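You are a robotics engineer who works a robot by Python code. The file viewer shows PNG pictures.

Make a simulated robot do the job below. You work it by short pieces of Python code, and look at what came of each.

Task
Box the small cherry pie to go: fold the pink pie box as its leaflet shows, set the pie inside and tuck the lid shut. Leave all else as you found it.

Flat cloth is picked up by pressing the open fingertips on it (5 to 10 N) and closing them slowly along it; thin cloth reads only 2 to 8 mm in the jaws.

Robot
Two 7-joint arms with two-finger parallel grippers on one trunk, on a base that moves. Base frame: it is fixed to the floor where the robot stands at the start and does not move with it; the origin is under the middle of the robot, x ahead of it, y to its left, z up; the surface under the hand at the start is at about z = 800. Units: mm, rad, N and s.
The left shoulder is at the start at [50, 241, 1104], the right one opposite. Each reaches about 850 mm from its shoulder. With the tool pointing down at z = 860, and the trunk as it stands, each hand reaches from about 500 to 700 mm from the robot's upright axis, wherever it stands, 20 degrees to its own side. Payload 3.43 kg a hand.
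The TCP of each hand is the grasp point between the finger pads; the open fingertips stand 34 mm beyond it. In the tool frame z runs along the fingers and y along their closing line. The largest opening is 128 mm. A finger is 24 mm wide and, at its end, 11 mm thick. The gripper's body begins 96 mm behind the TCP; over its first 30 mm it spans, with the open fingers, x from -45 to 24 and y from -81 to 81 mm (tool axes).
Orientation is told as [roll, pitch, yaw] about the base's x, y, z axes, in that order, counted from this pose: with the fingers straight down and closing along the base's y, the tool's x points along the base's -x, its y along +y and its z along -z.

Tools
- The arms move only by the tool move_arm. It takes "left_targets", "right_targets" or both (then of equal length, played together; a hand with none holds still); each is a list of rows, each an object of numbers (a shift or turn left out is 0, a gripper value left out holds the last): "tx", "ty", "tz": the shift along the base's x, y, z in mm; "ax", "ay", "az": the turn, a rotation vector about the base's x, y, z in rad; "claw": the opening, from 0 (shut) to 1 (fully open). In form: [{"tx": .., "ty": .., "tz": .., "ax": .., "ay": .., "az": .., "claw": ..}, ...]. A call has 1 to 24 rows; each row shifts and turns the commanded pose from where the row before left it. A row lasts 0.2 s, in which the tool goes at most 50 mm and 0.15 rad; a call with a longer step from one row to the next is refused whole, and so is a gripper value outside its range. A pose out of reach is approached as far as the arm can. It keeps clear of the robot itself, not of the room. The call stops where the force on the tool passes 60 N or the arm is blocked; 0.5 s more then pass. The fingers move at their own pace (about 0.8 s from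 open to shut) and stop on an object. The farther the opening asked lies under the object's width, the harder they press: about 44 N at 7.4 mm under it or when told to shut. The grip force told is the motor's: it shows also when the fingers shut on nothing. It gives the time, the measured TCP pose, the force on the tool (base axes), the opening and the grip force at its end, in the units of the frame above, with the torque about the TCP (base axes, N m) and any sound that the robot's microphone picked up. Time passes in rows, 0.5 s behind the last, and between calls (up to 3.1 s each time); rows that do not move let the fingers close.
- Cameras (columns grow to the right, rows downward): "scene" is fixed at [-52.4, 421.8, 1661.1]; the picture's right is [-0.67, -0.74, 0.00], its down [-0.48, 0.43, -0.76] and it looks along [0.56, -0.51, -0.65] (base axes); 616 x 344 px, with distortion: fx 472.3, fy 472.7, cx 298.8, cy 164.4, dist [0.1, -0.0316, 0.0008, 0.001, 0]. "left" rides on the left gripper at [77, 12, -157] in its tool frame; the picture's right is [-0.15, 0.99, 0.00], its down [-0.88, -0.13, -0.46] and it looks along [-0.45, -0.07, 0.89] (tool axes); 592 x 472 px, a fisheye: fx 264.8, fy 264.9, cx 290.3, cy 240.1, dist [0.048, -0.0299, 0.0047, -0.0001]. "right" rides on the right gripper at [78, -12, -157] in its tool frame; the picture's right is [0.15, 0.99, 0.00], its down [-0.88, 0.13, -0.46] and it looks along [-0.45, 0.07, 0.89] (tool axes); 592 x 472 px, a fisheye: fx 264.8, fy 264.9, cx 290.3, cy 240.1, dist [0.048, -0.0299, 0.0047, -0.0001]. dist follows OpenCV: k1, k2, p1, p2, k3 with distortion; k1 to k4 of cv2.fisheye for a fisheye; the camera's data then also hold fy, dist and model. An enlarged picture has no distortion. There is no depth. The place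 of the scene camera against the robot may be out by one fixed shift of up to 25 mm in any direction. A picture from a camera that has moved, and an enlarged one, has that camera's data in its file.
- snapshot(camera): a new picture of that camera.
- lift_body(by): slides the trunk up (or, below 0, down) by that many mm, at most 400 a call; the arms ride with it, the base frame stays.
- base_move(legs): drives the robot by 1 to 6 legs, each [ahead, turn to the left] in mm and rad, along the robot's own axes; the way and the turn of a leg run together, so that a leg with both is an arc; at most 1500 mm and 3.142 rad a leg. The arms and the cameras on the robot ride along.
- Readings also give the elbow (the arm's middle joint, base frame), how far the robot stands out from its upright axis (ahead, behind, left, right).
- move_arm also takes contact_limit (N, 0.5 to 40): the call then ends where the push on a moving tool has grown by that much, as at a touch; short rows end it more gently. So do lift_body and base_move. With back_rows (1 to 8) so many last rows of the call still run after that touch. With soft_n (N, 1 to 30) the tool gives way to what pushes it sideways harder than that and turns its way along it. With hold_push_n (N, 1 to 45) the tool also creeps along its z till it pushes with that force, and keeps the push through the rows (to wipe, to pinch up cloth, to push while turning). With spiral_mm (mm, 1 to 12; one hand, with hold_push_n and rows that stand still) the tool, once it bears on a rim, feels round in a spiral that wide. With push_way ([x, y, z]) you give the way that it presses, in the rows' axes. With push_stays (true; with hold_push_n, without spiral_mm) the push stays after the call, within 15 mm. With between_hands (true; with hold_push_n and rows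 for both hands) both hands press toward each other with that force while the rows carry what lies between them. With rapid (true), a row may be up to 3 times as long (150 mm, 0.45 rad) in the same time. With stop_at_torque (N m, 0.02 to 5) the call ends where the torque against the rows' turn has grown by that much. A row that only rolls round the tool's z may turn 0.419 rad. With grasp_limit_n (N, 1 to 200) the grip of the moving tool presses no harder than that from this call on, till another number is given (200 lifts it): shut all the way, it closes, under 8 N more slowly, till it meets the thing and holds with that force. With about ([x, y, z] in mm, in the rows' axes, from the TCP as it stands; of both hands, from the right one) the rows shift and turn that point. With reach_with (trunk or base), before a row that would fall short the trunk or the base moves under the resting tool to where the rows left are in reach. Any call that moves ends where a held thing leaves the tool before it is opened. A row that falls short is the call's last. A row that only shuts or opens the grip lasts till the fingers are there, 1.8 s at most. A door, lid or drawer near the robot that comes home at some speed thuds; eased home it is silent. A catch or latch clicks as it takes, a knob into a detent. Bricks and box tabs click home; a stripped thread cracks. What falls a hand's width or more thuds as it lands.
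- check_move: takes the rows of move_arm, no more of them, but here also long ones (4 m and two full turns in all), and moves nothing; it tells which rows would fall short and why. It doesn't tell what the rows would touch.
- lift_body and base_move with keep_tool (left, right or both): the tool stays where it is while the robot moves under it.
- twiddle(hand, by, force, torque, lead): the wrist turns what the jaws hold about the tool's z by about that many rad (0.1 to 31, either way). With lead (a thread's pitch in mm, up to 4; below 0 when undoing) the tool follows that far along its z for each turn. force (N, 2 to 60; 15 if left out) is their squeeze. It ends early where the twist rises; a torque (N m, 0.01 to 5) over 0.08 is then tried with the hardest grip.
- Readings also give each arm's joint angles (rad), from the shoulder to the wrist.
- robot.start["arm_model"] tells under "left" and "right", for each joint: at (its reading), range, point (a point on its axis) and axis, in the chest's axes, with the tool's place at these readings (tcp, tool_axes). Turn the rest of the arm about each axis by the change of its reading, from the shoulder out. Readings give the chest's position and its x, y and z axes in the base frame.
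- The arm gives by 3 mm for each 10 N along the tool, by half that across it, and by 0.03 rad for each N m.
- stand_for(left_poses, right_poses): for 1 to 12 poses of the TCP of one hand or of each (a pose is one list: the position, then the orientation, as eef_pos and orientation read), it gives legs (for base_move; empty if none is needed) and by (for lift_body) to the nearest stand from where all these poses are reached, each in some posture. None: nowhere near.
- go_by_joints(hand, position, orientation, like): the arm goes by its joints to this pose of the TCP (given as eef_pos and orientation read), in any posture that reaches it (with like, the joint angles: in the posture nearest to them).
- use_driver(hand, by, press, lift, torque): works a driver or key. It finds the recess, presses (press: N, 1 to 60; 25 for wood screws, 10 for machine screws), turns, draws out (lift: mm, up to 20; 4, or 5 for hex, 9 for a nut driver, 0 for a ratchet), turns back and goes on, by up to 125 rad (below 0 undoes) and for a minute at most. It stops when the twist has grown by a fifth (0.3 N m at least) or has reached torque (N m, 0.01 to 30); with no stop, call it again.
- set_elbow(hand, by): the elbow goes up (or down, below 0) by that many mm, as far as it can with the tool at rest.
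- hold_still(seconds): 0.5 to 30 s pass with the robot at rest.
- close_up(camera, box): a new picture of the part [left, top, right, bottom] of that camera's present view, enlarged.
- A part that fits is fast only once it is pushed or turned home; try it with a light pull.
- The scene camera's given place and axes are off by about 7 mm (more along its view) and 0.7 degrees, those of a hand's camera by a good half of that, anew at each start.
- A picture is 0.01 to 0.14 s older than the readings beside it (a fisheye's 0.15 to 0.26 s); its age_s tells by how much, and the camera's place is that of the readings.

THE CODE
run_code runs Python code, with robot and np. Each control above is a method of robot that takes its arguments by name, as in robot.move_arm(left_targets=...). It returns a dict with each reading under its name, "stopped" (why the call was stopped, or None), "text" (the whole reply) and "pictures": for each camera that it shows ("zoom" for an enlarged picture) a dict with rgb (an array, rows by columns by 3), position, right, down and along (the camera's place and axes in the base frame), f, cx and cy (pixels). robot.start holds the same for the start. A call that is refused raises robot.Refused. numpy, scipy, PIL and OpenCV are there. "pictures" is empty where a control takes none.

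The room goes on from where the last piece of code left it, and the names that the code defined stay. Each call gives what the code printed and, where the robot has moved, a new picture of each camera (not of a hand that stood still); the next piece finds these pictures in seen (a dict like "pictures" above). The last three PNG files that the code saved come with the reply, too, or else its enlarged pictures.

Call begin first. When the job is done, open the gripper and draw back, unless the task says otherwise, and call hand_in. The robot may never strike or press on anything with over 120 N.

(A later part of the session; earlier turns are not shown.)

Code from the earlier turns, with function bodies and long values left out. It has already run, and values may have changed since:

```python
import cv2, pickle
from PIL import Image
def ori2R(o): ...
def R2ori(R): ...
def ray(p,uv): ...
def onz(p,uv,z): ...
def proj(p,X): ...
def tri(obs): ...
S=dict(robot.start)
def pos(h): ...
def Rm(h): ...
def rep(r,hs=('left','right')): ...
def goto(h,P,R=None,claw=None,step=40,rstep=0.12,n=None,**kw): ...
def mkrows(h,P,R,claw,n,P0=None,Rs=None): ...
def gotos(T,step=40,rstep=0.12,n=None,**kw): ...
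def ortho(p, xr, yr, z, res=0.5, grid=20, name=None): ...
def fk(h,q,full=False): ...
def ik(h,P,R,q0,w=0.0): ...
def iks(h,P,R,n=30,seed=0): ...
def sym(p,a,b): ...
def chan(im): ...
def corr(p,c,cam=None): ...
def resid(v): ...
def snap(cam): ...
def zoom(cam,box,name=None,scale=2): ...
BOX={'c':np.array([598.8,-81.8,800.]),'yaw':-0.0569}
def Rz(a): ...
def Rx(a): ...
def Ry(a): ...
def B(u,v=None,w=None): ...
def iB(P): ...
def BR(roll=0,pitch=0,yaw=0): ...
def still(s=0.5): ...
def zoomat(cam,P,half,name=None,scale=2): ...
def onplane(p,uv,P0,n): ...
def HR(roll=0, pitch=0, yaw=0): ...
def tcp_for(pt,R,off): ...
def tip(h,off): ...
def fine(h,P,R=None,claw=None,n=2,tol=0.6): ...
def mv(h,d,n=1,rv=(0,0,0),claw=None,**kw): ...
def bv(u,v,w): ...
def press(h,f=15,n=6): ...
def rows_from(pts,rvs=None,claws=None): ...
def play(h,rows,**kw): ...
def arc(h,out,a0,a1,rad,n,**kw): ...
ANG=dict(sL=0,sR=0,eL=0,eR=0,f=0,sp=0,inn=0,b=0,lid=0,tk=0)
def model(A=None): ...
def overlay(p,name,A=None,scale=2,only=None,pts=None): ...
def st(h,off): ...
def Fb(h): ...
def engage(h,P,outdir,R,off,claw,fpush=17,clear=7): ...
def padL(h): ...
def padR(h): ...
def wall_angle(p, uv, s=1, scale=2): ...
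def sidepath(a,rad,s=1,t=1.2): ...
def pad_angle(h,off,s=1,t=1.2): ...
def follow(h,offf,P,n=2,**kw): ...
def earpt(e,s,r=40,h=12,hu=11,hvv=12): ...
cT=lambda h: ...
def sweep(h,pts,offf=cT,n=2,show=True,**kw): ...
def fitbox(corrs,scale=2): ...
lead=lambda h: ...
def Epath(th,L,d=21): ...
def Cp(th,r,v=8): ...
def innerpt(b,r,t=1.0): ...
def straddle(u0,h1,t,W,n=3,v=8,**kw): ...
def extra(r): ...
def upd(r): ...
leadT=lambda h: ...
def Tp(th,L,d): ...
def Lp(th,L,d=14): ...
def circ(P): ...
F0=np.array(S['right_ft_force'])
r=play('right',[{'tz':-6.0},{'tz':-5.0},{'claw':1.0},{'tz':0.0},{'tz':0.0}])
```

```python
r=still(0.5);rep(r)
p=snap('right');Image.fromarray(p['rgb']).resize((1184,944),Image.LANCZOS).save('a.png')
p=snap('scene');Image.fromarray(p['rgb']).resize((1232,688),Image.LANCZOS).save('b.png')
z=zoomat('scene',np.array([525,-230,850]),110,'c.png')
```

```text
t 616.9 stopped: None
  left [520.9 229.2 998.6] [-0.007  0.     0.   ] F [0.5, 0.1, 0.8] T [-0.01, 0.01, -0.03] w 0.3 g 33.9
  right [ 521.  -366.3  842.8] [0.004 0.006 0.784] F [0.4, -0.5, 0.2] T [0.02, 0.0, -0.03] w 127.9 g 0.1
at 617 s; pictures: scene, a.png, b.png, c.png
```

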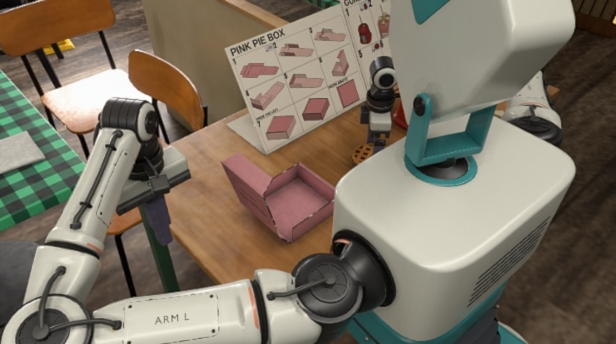

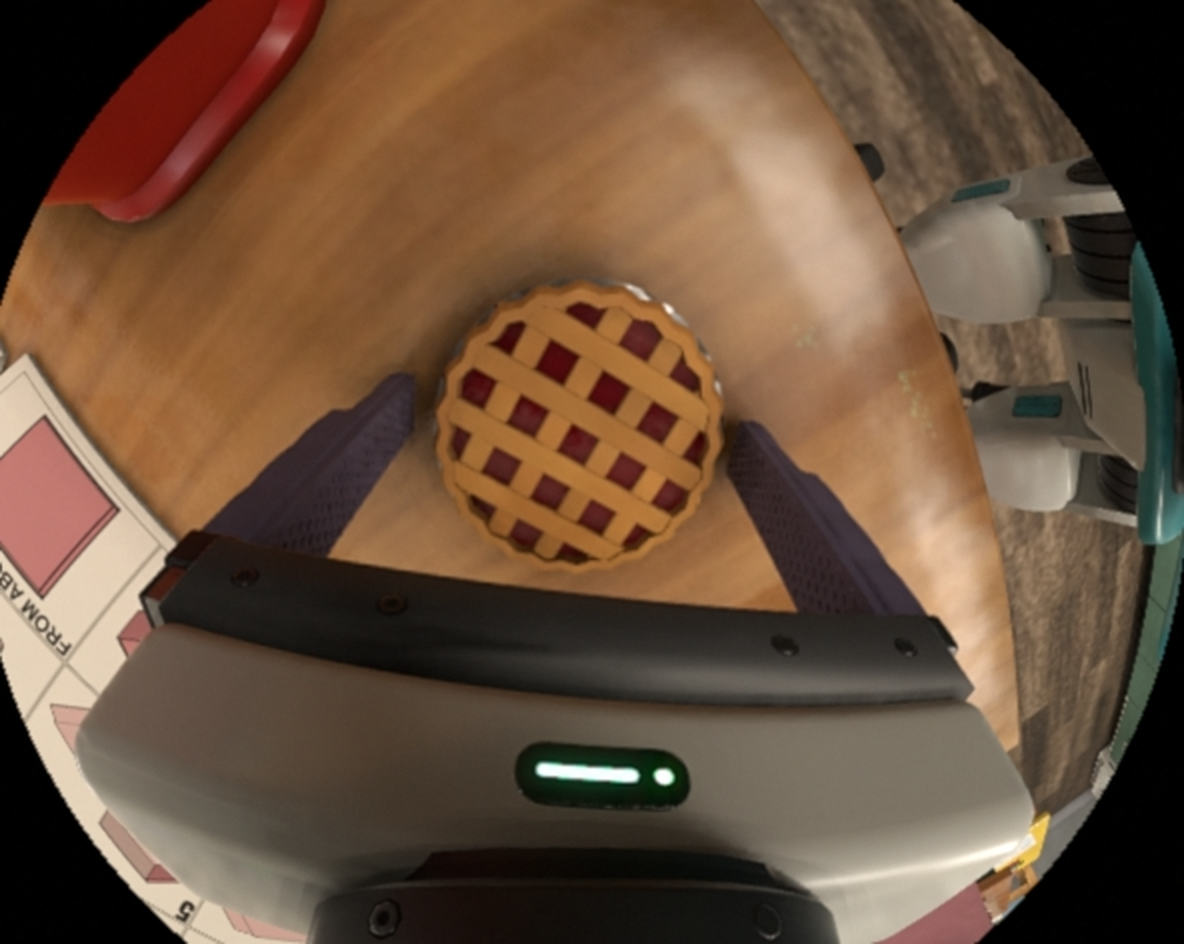

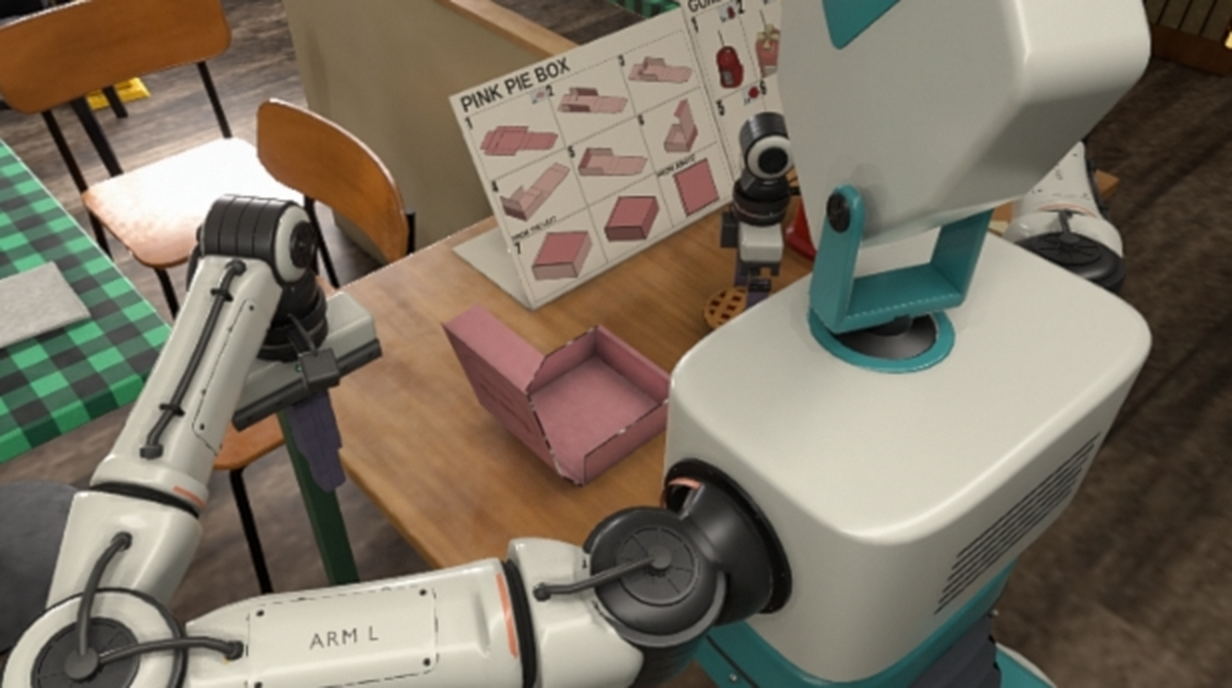

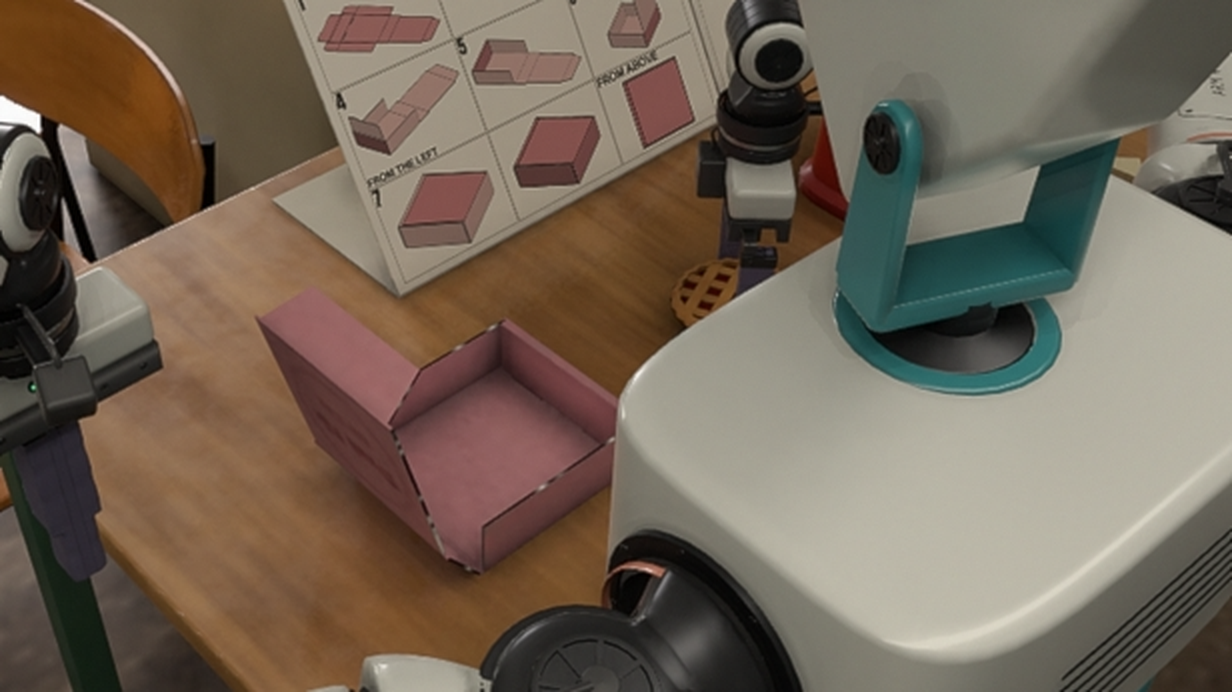

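```python
z=zoomat('right',np.array([520,-366,824]),105,'a.png')
im=ortho(z,(440,600),(-446,-286),824,res=0.16,grid=10,name='b.png')
```

```text
at 617 s; pictures: a.png, b.png
```

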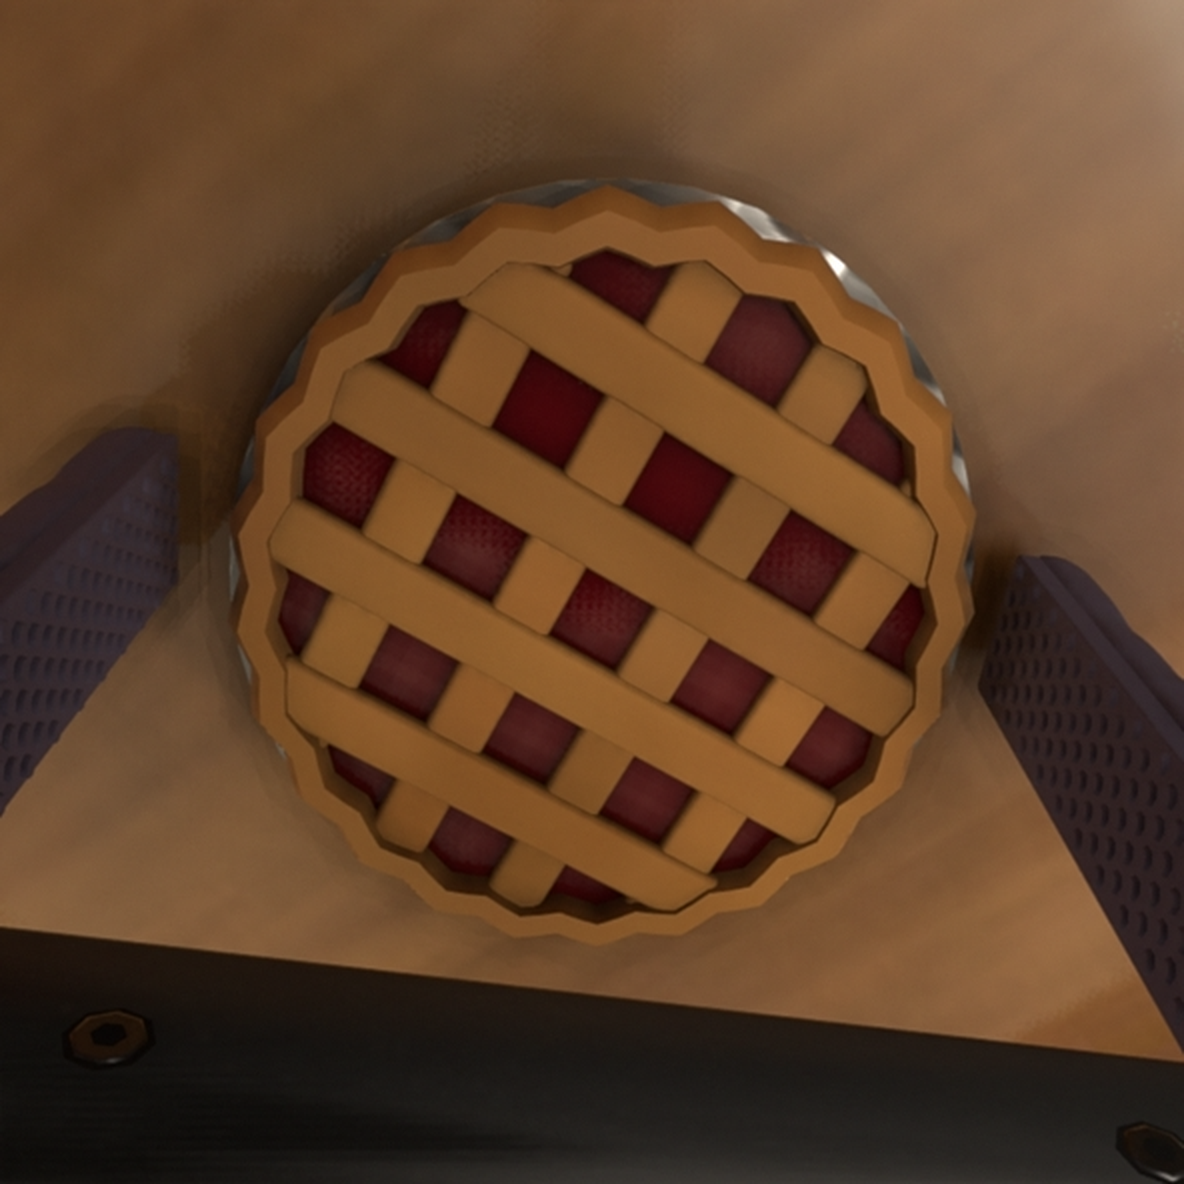

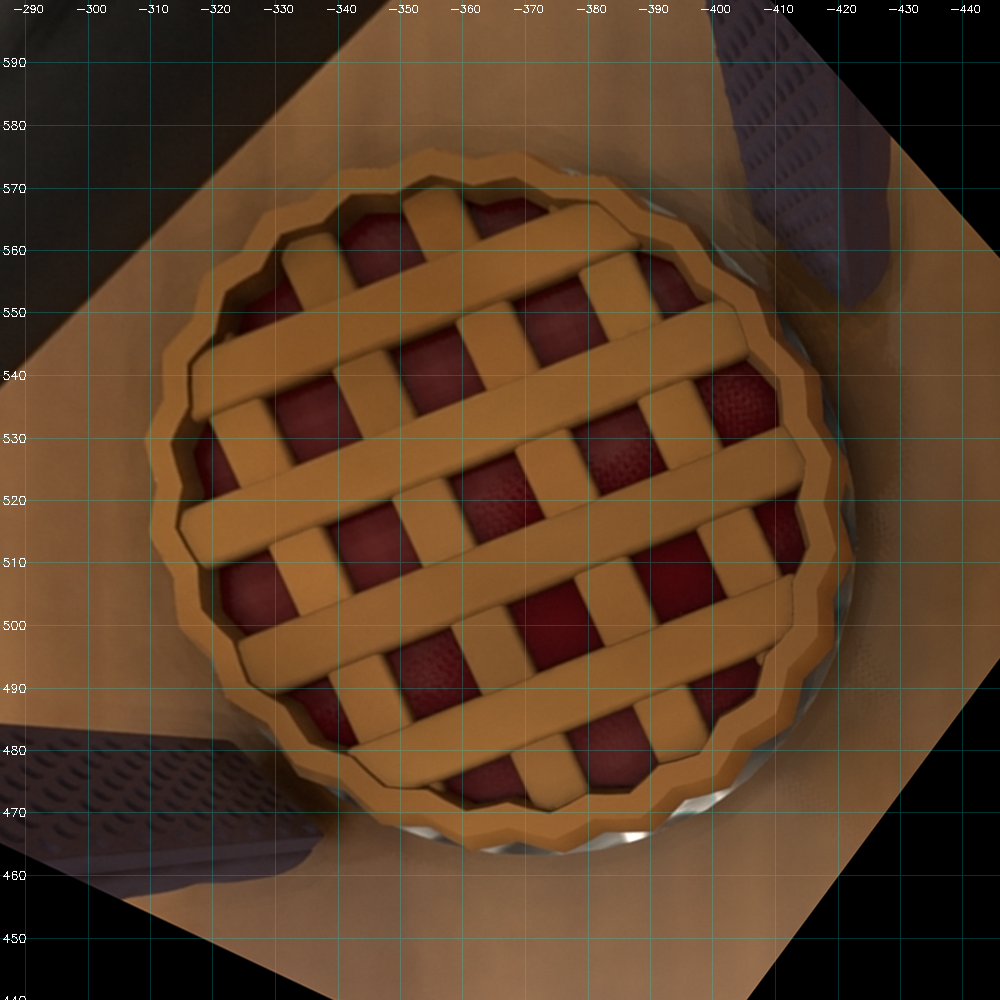

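```python
Rp=ori2R([0,0,np.pi/4])
r=goto('right',np.array([520,-366.5,841]),Rp); r=still(); rep(r,['right'])
for w in (112,108,104.5):
    r=mv('right',[0,0,0],3,claw=w/128); r=still(0.8); print(w,S['right_gripper_width'],S['right_grasp_force'],S['right_ft_force'],S.get('right_mean force'),r['stopped'])
z=zoomat('right',np.array([520,-366,824]),105,'a.png')
```

```text
t 618.0 stopped: None
  right [ 520.1 -367.1  840.6] [-0.003 -0.002  0.783] F [0.2, -0.3, 0.3] T [0.01, -0.02, -0.01] w 127.9 g 0.0
112 112.0 0.1 [-0.3, 0.4, -1.3] [-0.2, 0.02, -0.37] None
108 108.3 0.0 [0.5, 0.4, 0.3] [0.06, 0.35, -0.04] None
104.5 105.2 2.0 [-0.8, 0.8, 0.1] [-0.06, -0.2, 0.37] None
at 624 s; pictures: scene, right, a.png
```

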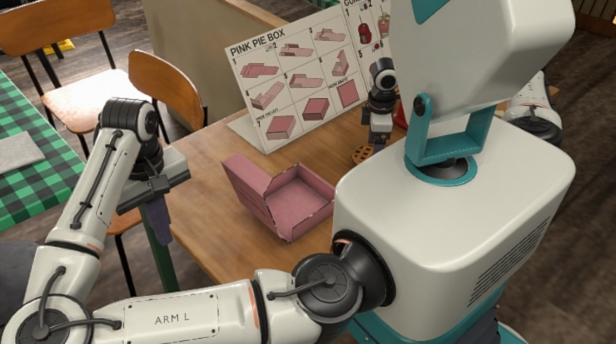

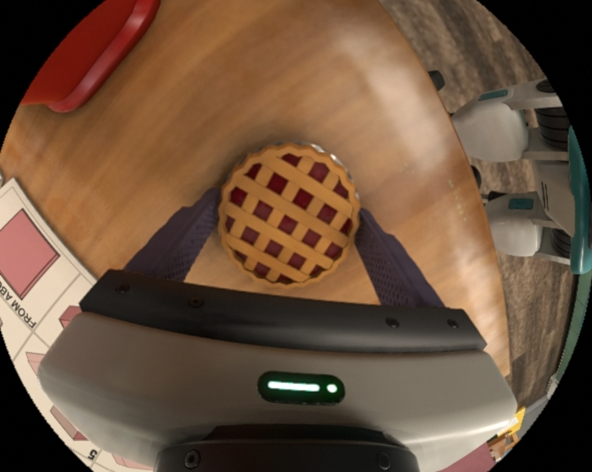

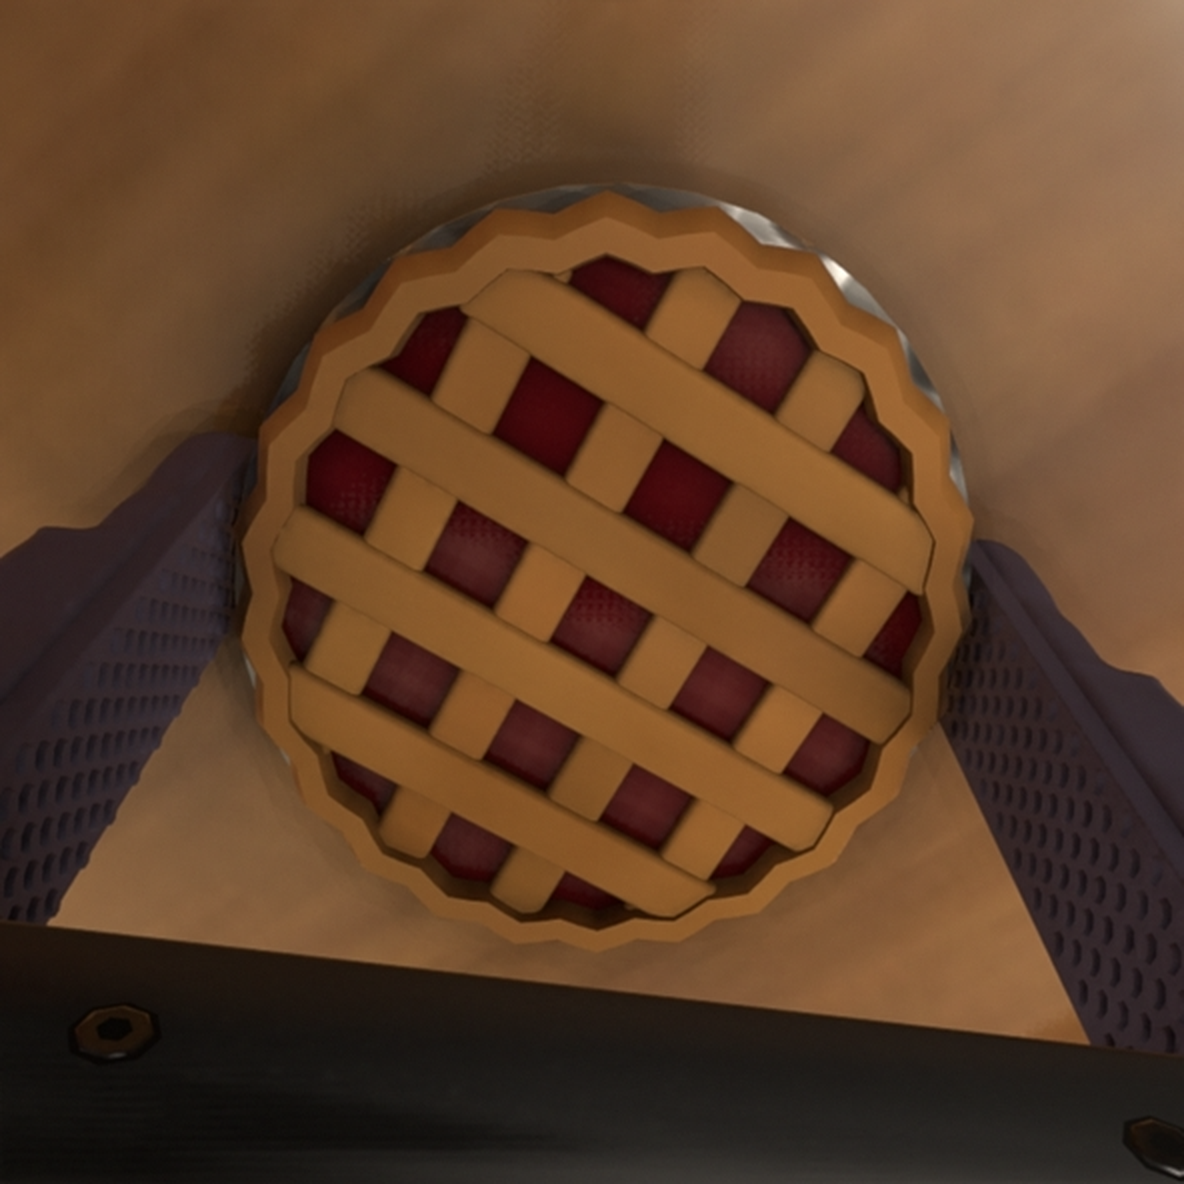

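```python
r=mv('right',[0,0,0],3,claw=101.3/128); r=still(0.8); print(S['right_gripper_width'],S['right_grasp_force'],S.get('right_mean force'),r['stopped'])
z0=zoom('right',[185,110,395,320]); 
r=mv('right',[0,0,7],4); print(r['stopped']); r=still(1.5); print(pos('right'),S['right_gripper_width'],S['right_grasp_force'],S.get('right_mean force'),r['stopped'])
z1=zoom('right',[185,110,395,320]); 
r=still(2); print(pos('right'),S['right_gripper_width'],S['right_grasp_force'],S.get('right_mean force'),r['stopped'])
z2=zoom('right',[185,110,395,320]); 
Image.fromarray(np.hstack([z0['rgb'],z1['rgb'],z2['rgb']])).save('a.png')
def motion(za,zb):
    a=cv2.cvtColor(za['rgb'],cv2.COLOR_RGB2GRAY).astype(np.float32); b=cv2.cvtColor(zb['rgb'],cv2.COLOR_RGB2GRAY).astype(np.float32)
    H,W=a.shape; m=np.zeros((H,W),np.uint8); cv2.circle(m,(W//2,H//2),int(W*0.24),255,-1)
    wm=np.eye(2,3,dtype=np.float32)
    cc,wm=cv2.findTransformECC(a,b,wm,cv2.MOTION_AFFINE,(3,200,1e-6),m,5)
    c=np.array([W/2,H/2,1]); return round(cc,3),wm[:,:2].round(4).tolist(),(wm@c-c[:2]).round(1)
print(motion(z0,z1)); print(motion(z1,z2))
```

```text
102.4 2.6 [-0.03, 0.47, -0.02] None
None
[ 518.8 -366.4  846.9] 102.4 2.6 [-0.07, -0.01, -2.26] None
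[ 518.8 -366.4  846.9] 102.4 3.2 [-0.2, 0.04, -2.58] None
(1.0, [[0.9998999834060669, -9.999999747378752e-05], [-0.0, 1.0003000497817993]], array([ 0., -0.]))
(1.0, [[1.0, 9.999999747378752e-05], [-9.999999747378752e-05, 0.9998999834060669]], array([-0.,  0.]))
at 631 s; pictures: scene, right, a.png
```

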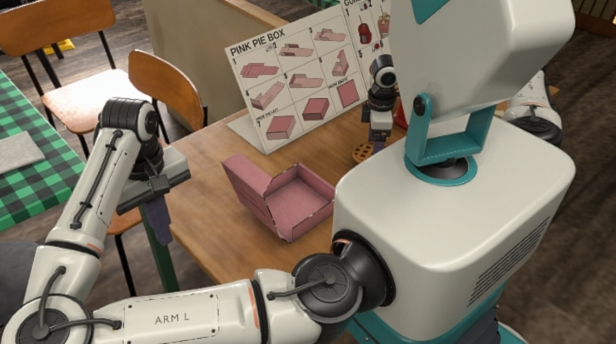

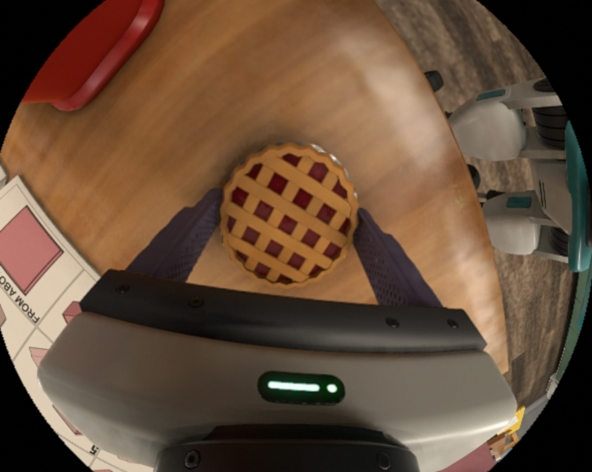

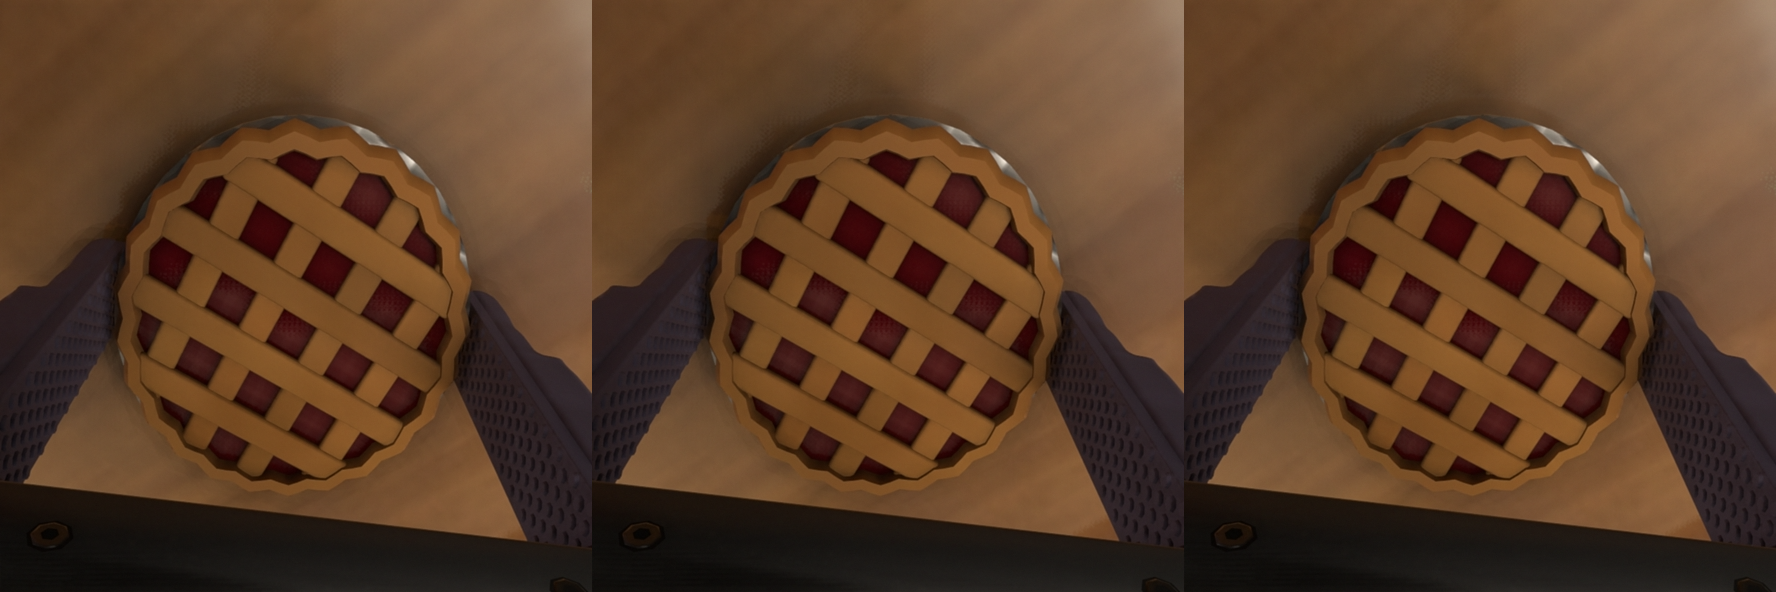

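```python
def smooth(h,P,n,**kw):
    P0=pos(h); s=(1-np.cos(np.linspace(0,np.pi,n+1)))/2
    return play(h,rows_from([P0+(np.array(P)-P0)*k for k in s]),**kw)
r=smooth('right',[534,-285,853],12); print(r['stopped']); r=still(1); print(pos('right'),S['right_gripper_width'],S['right_grasp_force'],S.get('right_mean force'))
z3=zoom('right',[185,110,395,320]); print(motion(z0,z3))
print(ANG)
z=zoomat('scene',B(20,0,60),85)
overlay(z,'a.png')
```

```text
None
[ 535.8 -284.8  854.3] 102.4 3.2 [-0.1, 0.08, -2.59]
(0.996, [[0.9997000098228455, 9.999999747378752e-05], [0.0003000000142492354, 1.0002000331878662]], array([-0. , -0.1]))
{'sL': 90, 'sR': 90, 'eL': 90, 'eR': 90, 'f': 89, 'sp': 90, 'inn': 90, 'b': 53, 'lid': 23, 'tk': 84}
at 634 s; pictures: scene, right, a.png
```

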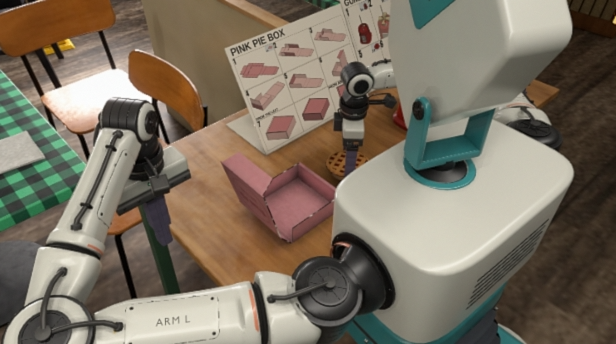

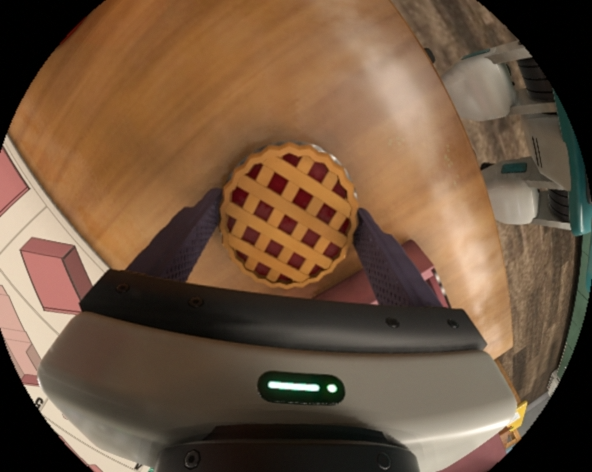

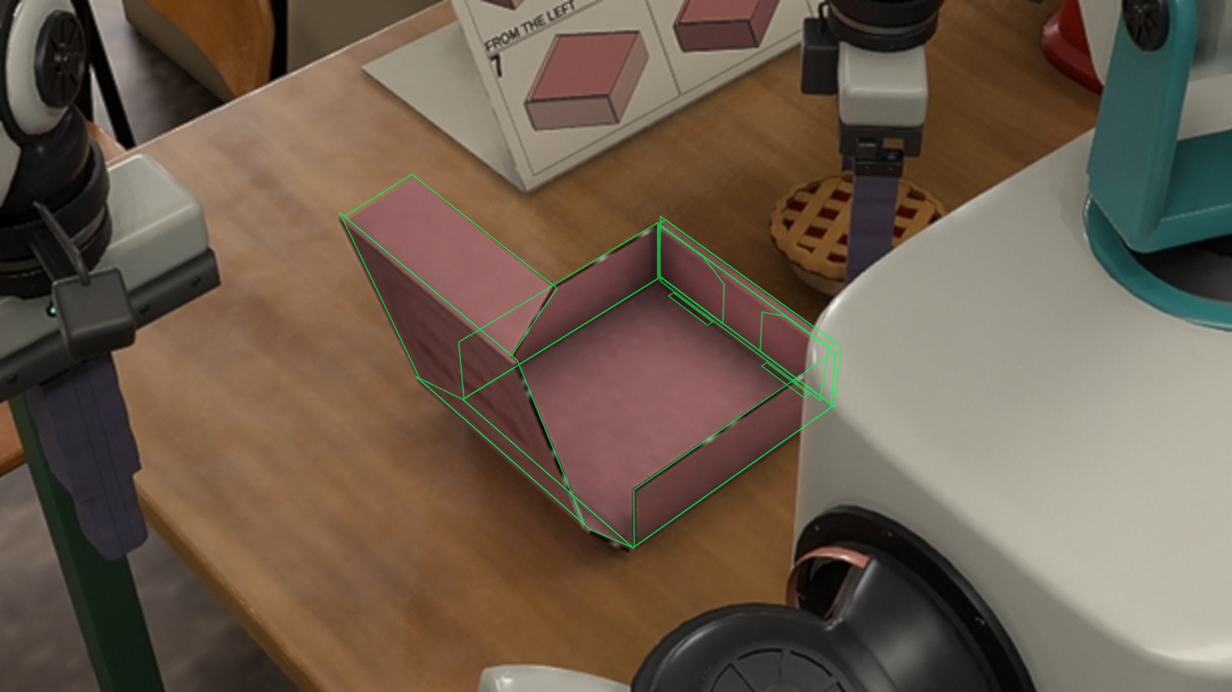

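```python
r=smooth('right',[537,-272,906],10); print(r['stopped'])
Pb=B(8,0,0)
r=smooth('right',[Pb[0],Pb[1]-25,906],16); print(r['stopped']); r=still(0.5); print(pos('right'),S['right_gripper_width'],S['right_grasp_force'],S.get('right_mean force'))
z3=zoom('right',[185,110,395,320]); print(motion(z0,z3))
z=zoomat('scene',B(20,0,90),85,'a.png')
p=snap('right'); overlay(p,'b.png')
```

```text
None
None
[ 538.4 -124.9  906. ] 102.4 2.7 [-0.05, 0.15, -2.14]
(0.983, [[0.9998000264167786, -0.0003000000142492354], [0.00139999995008111, 0.9994000196456909]], array([-0.1, -0.3]))
at 641 s; pictures: scene, right, a.png, b.png
```

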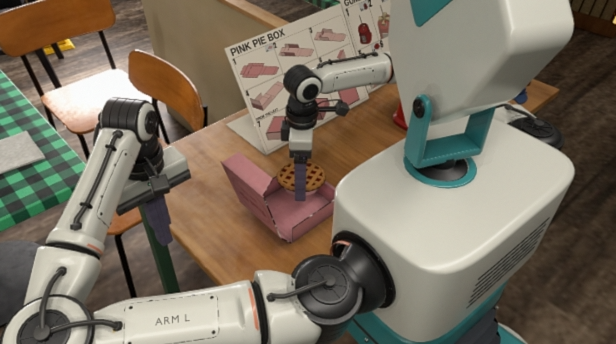

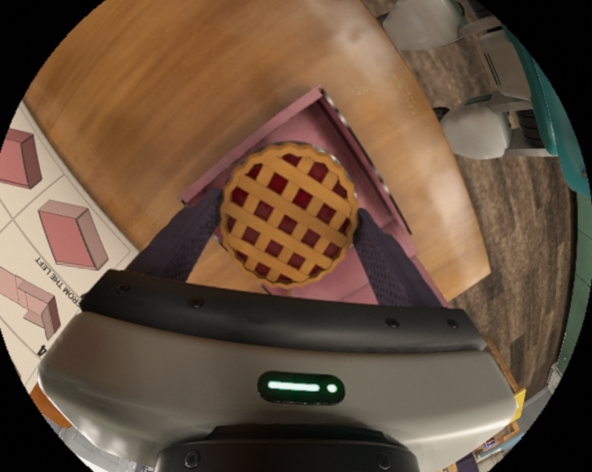

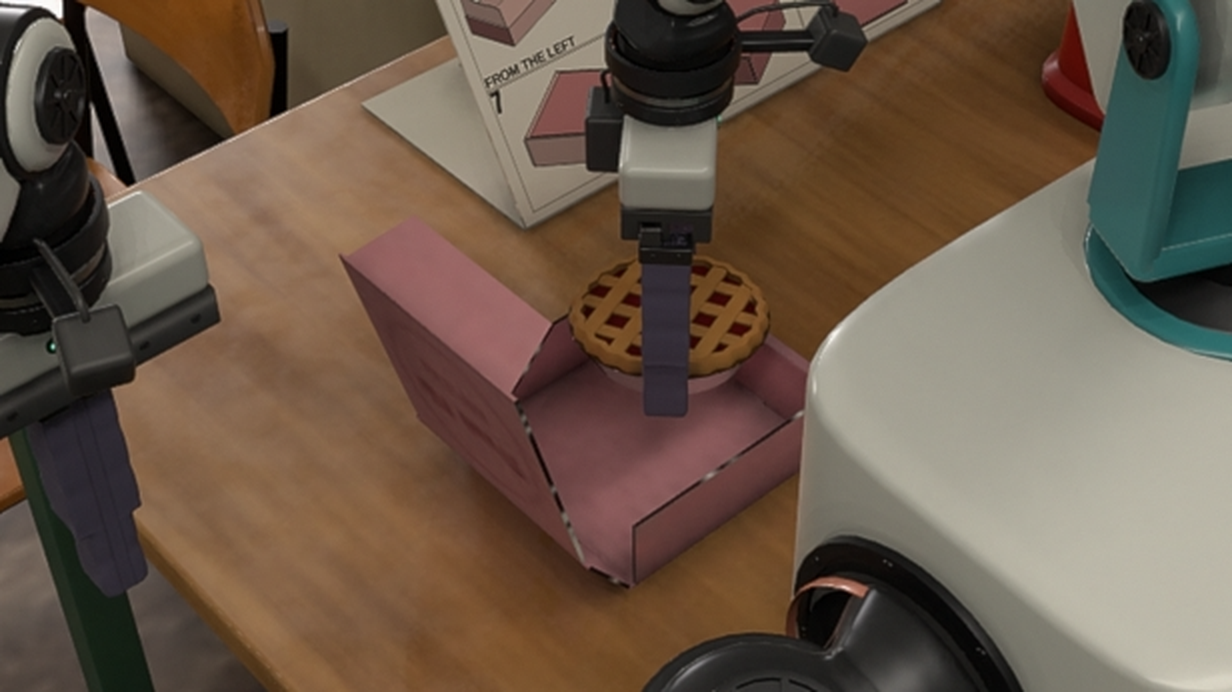

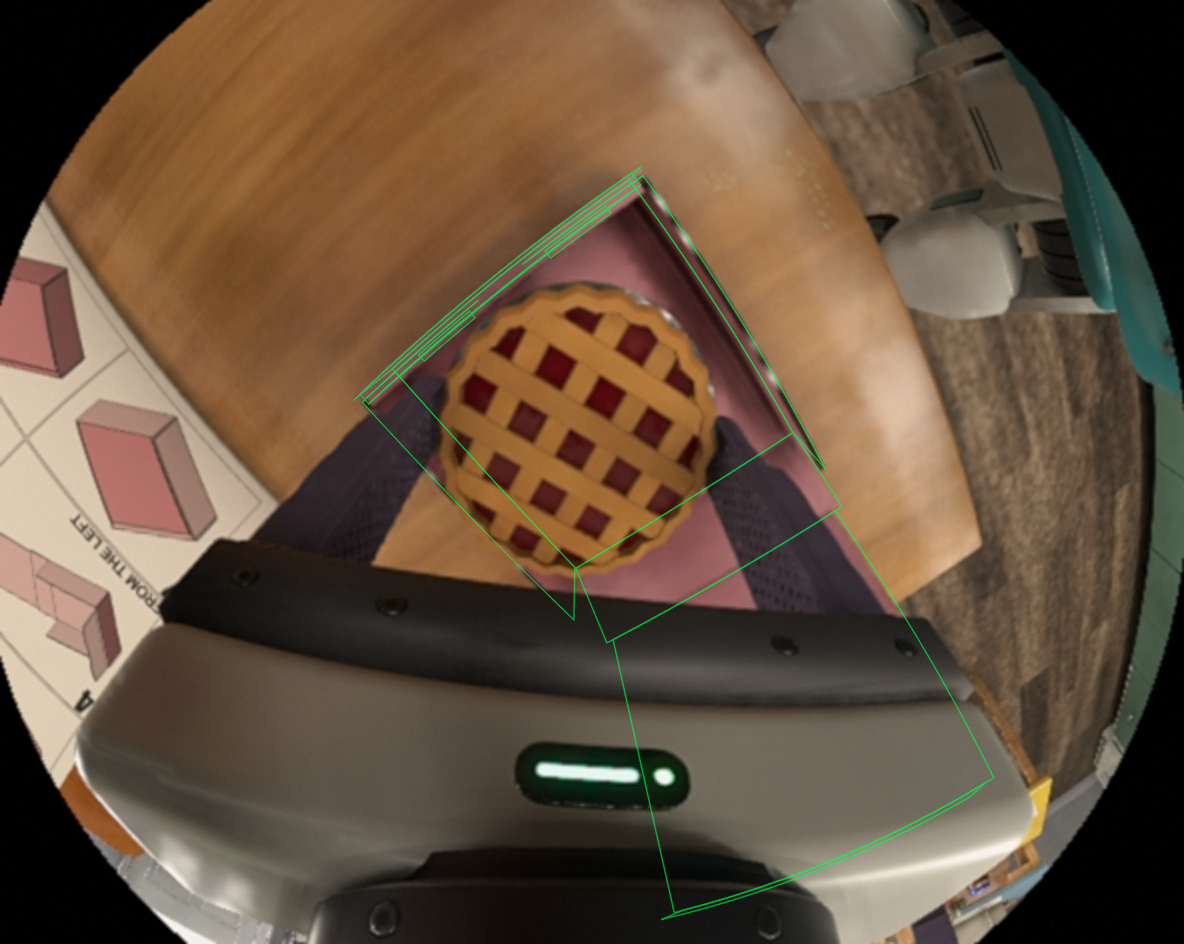

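```python
r=smooth('right',[Pb[0],Pb[1],904],6,contact_limit=4); print(r['stopped']); r=still(0.5); print(iB(pos('right')),S['right_gripper_width'],S['right_grasp_force'],S.get('right_mean force'))
r=smooth('right',[Pb[0],Pb[1],852],12,contact_limit=3); print(r['stopped']); r=still(0.5); print(iB(pos('right')),S['right_gripper_width'],S['right_grasp_force'],S.get('right_mean force'))
z3=zoom('right',[185,110,395,320]); print(motion(z0,z3))
z=zoomat('scene',B(20,0,90),85,'a.png')
z=zoom('right',[150,70,430,350],'b.png')
```

```text
None
[  9.713  -0.829 104.6  ] 102.5 2.6 [-0.5, -0.24, -2.05]
None
[ 6.821  0.392 51.8  ] 102.4 2.5 [-0.64, 0.23, -2.6]
(0.977, [[1.0003000497817993, -0.0019000000320374966], [0.0010000000474974513, 0.9991000294685364]], array([-0.2, -0.3]))
at 647 s; pictures: scene, right, a.png, b.png
```

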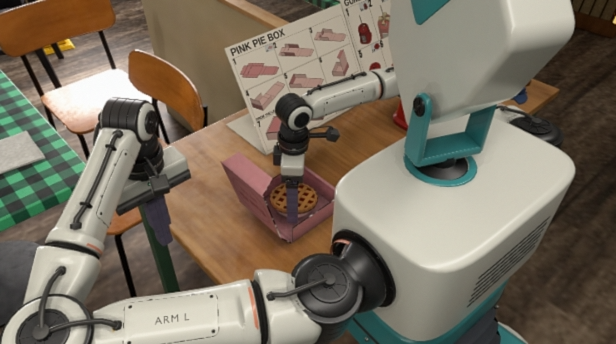

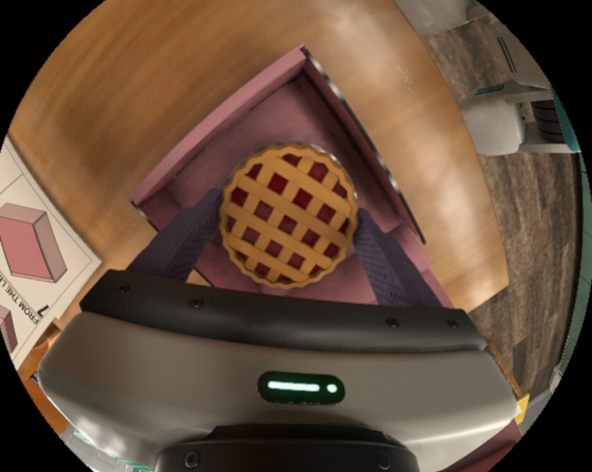

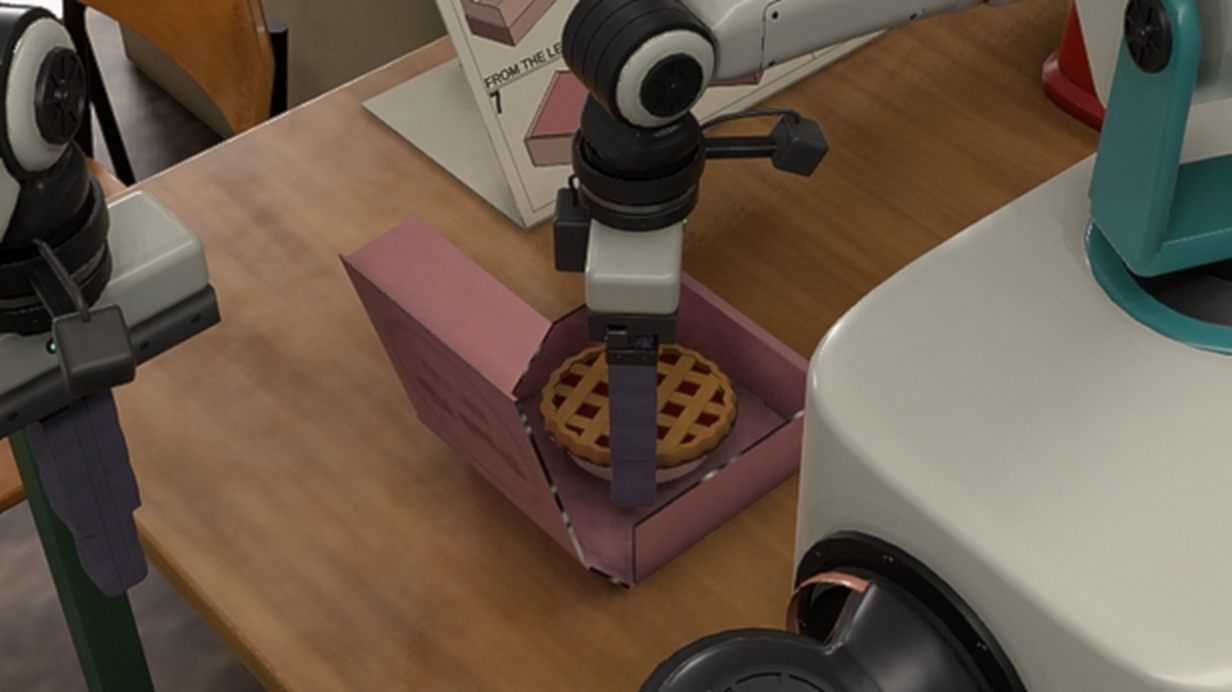

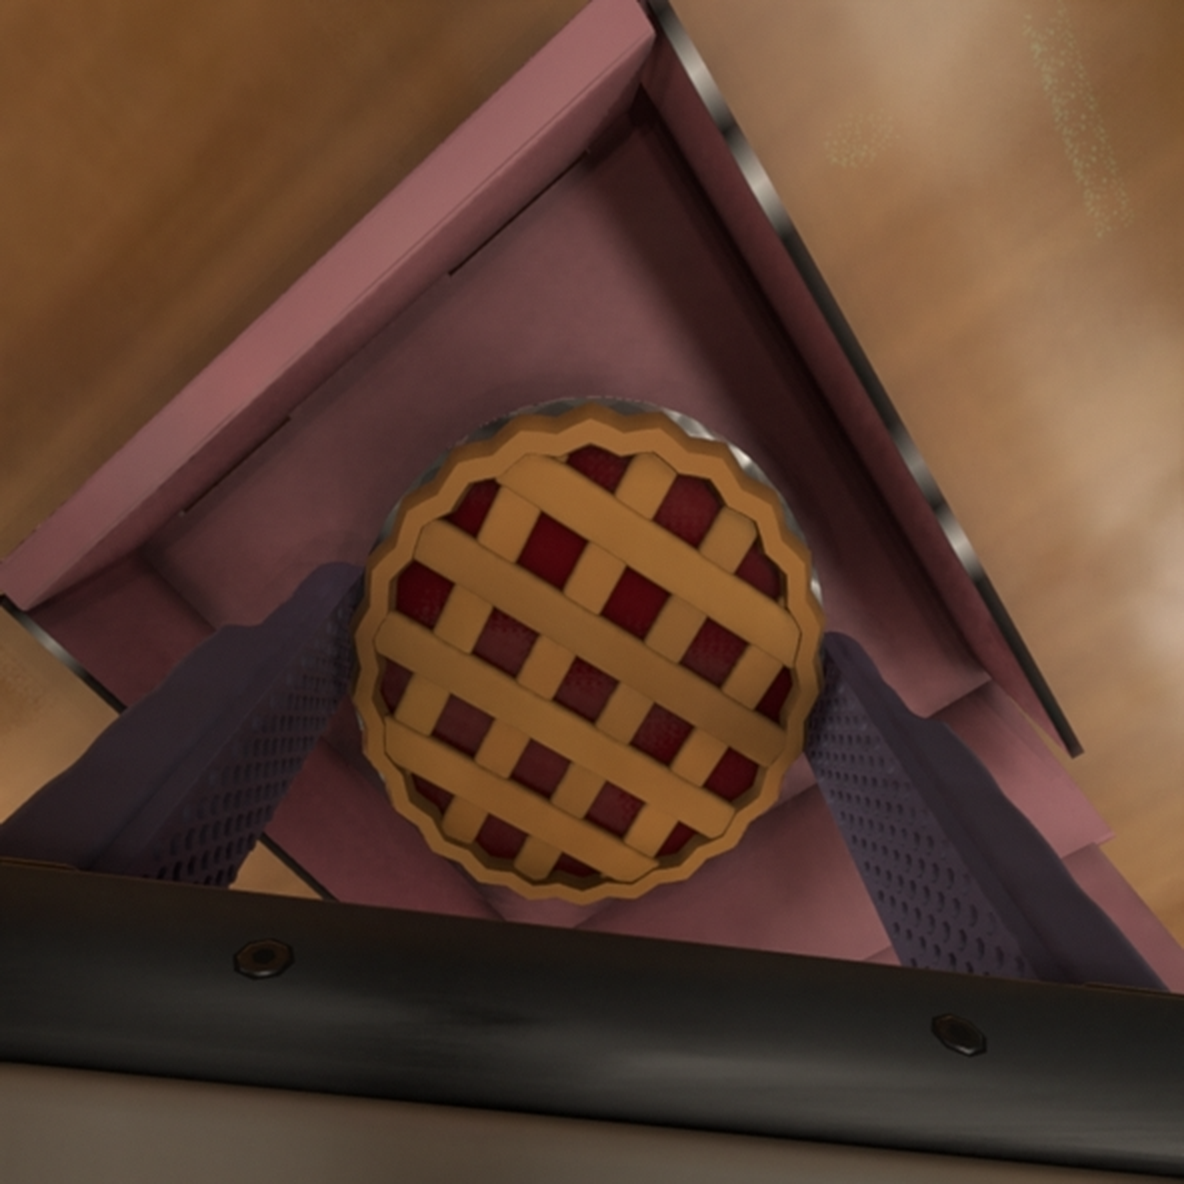

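```python
r=mv('right',[0,1,-6],4,contact_limit=2.5); r=still(1); print(r['stopped'],iB(pos('right')),S.get('right_mean force'))
for i in range(4):
    r=mv('right',[0,0,-1.5],2); r=still(1); print(r['stopped'],iB(pos('right')),S['right_gripper_width'],S.get('right_mean force'))
    if S['right_mean force'][2]>-0.8: break
```

```text
None [ 7.619  0.086 44.6  ] [-0.04, 0.12, -2.42]
None [ 7.928  1.284 44.6  ] 102.5 [0.02, -0.13, -2.42]
None [ 8.32   0.181 43.9  ] 102.5 [-0.12, -0.06, -2.03]
None [ 8.32   0.181 43.8  ] 102.5 [0.0, -0.34, 2.44]
at 654 s; pictures: scene, right
```

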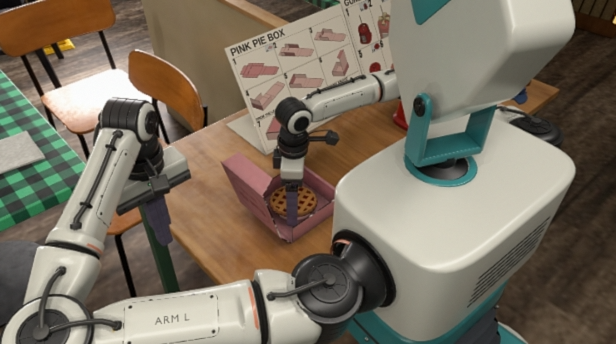

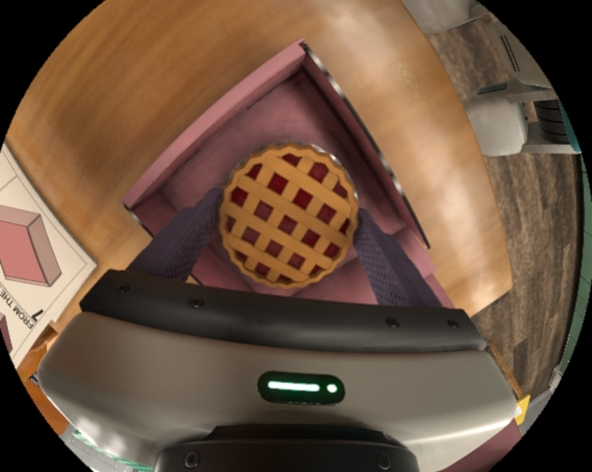

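```python
r=mv('right',[0,0,0],4,claw=120/128); r=still(0.6); print(r['stopped'],S['right_gripper_width'],S.get('right_mean force'))
r=mv('right',[0,0,60],6,contact_limit=4); print(r['stopped'])
r=goto('right',B(-30,0,125),step=12); print(r['stopped']); r=still(); 
z=zoomat('right',B(0,0,20),130,'a.png')
z=zoomat('scene',B(20,0,60),85,'b.png')
```

```text
None 120.3 [0.05, -0.01, 0.2]
None
None
at 661 s; pictures: scene, right, a.png, b.png
```

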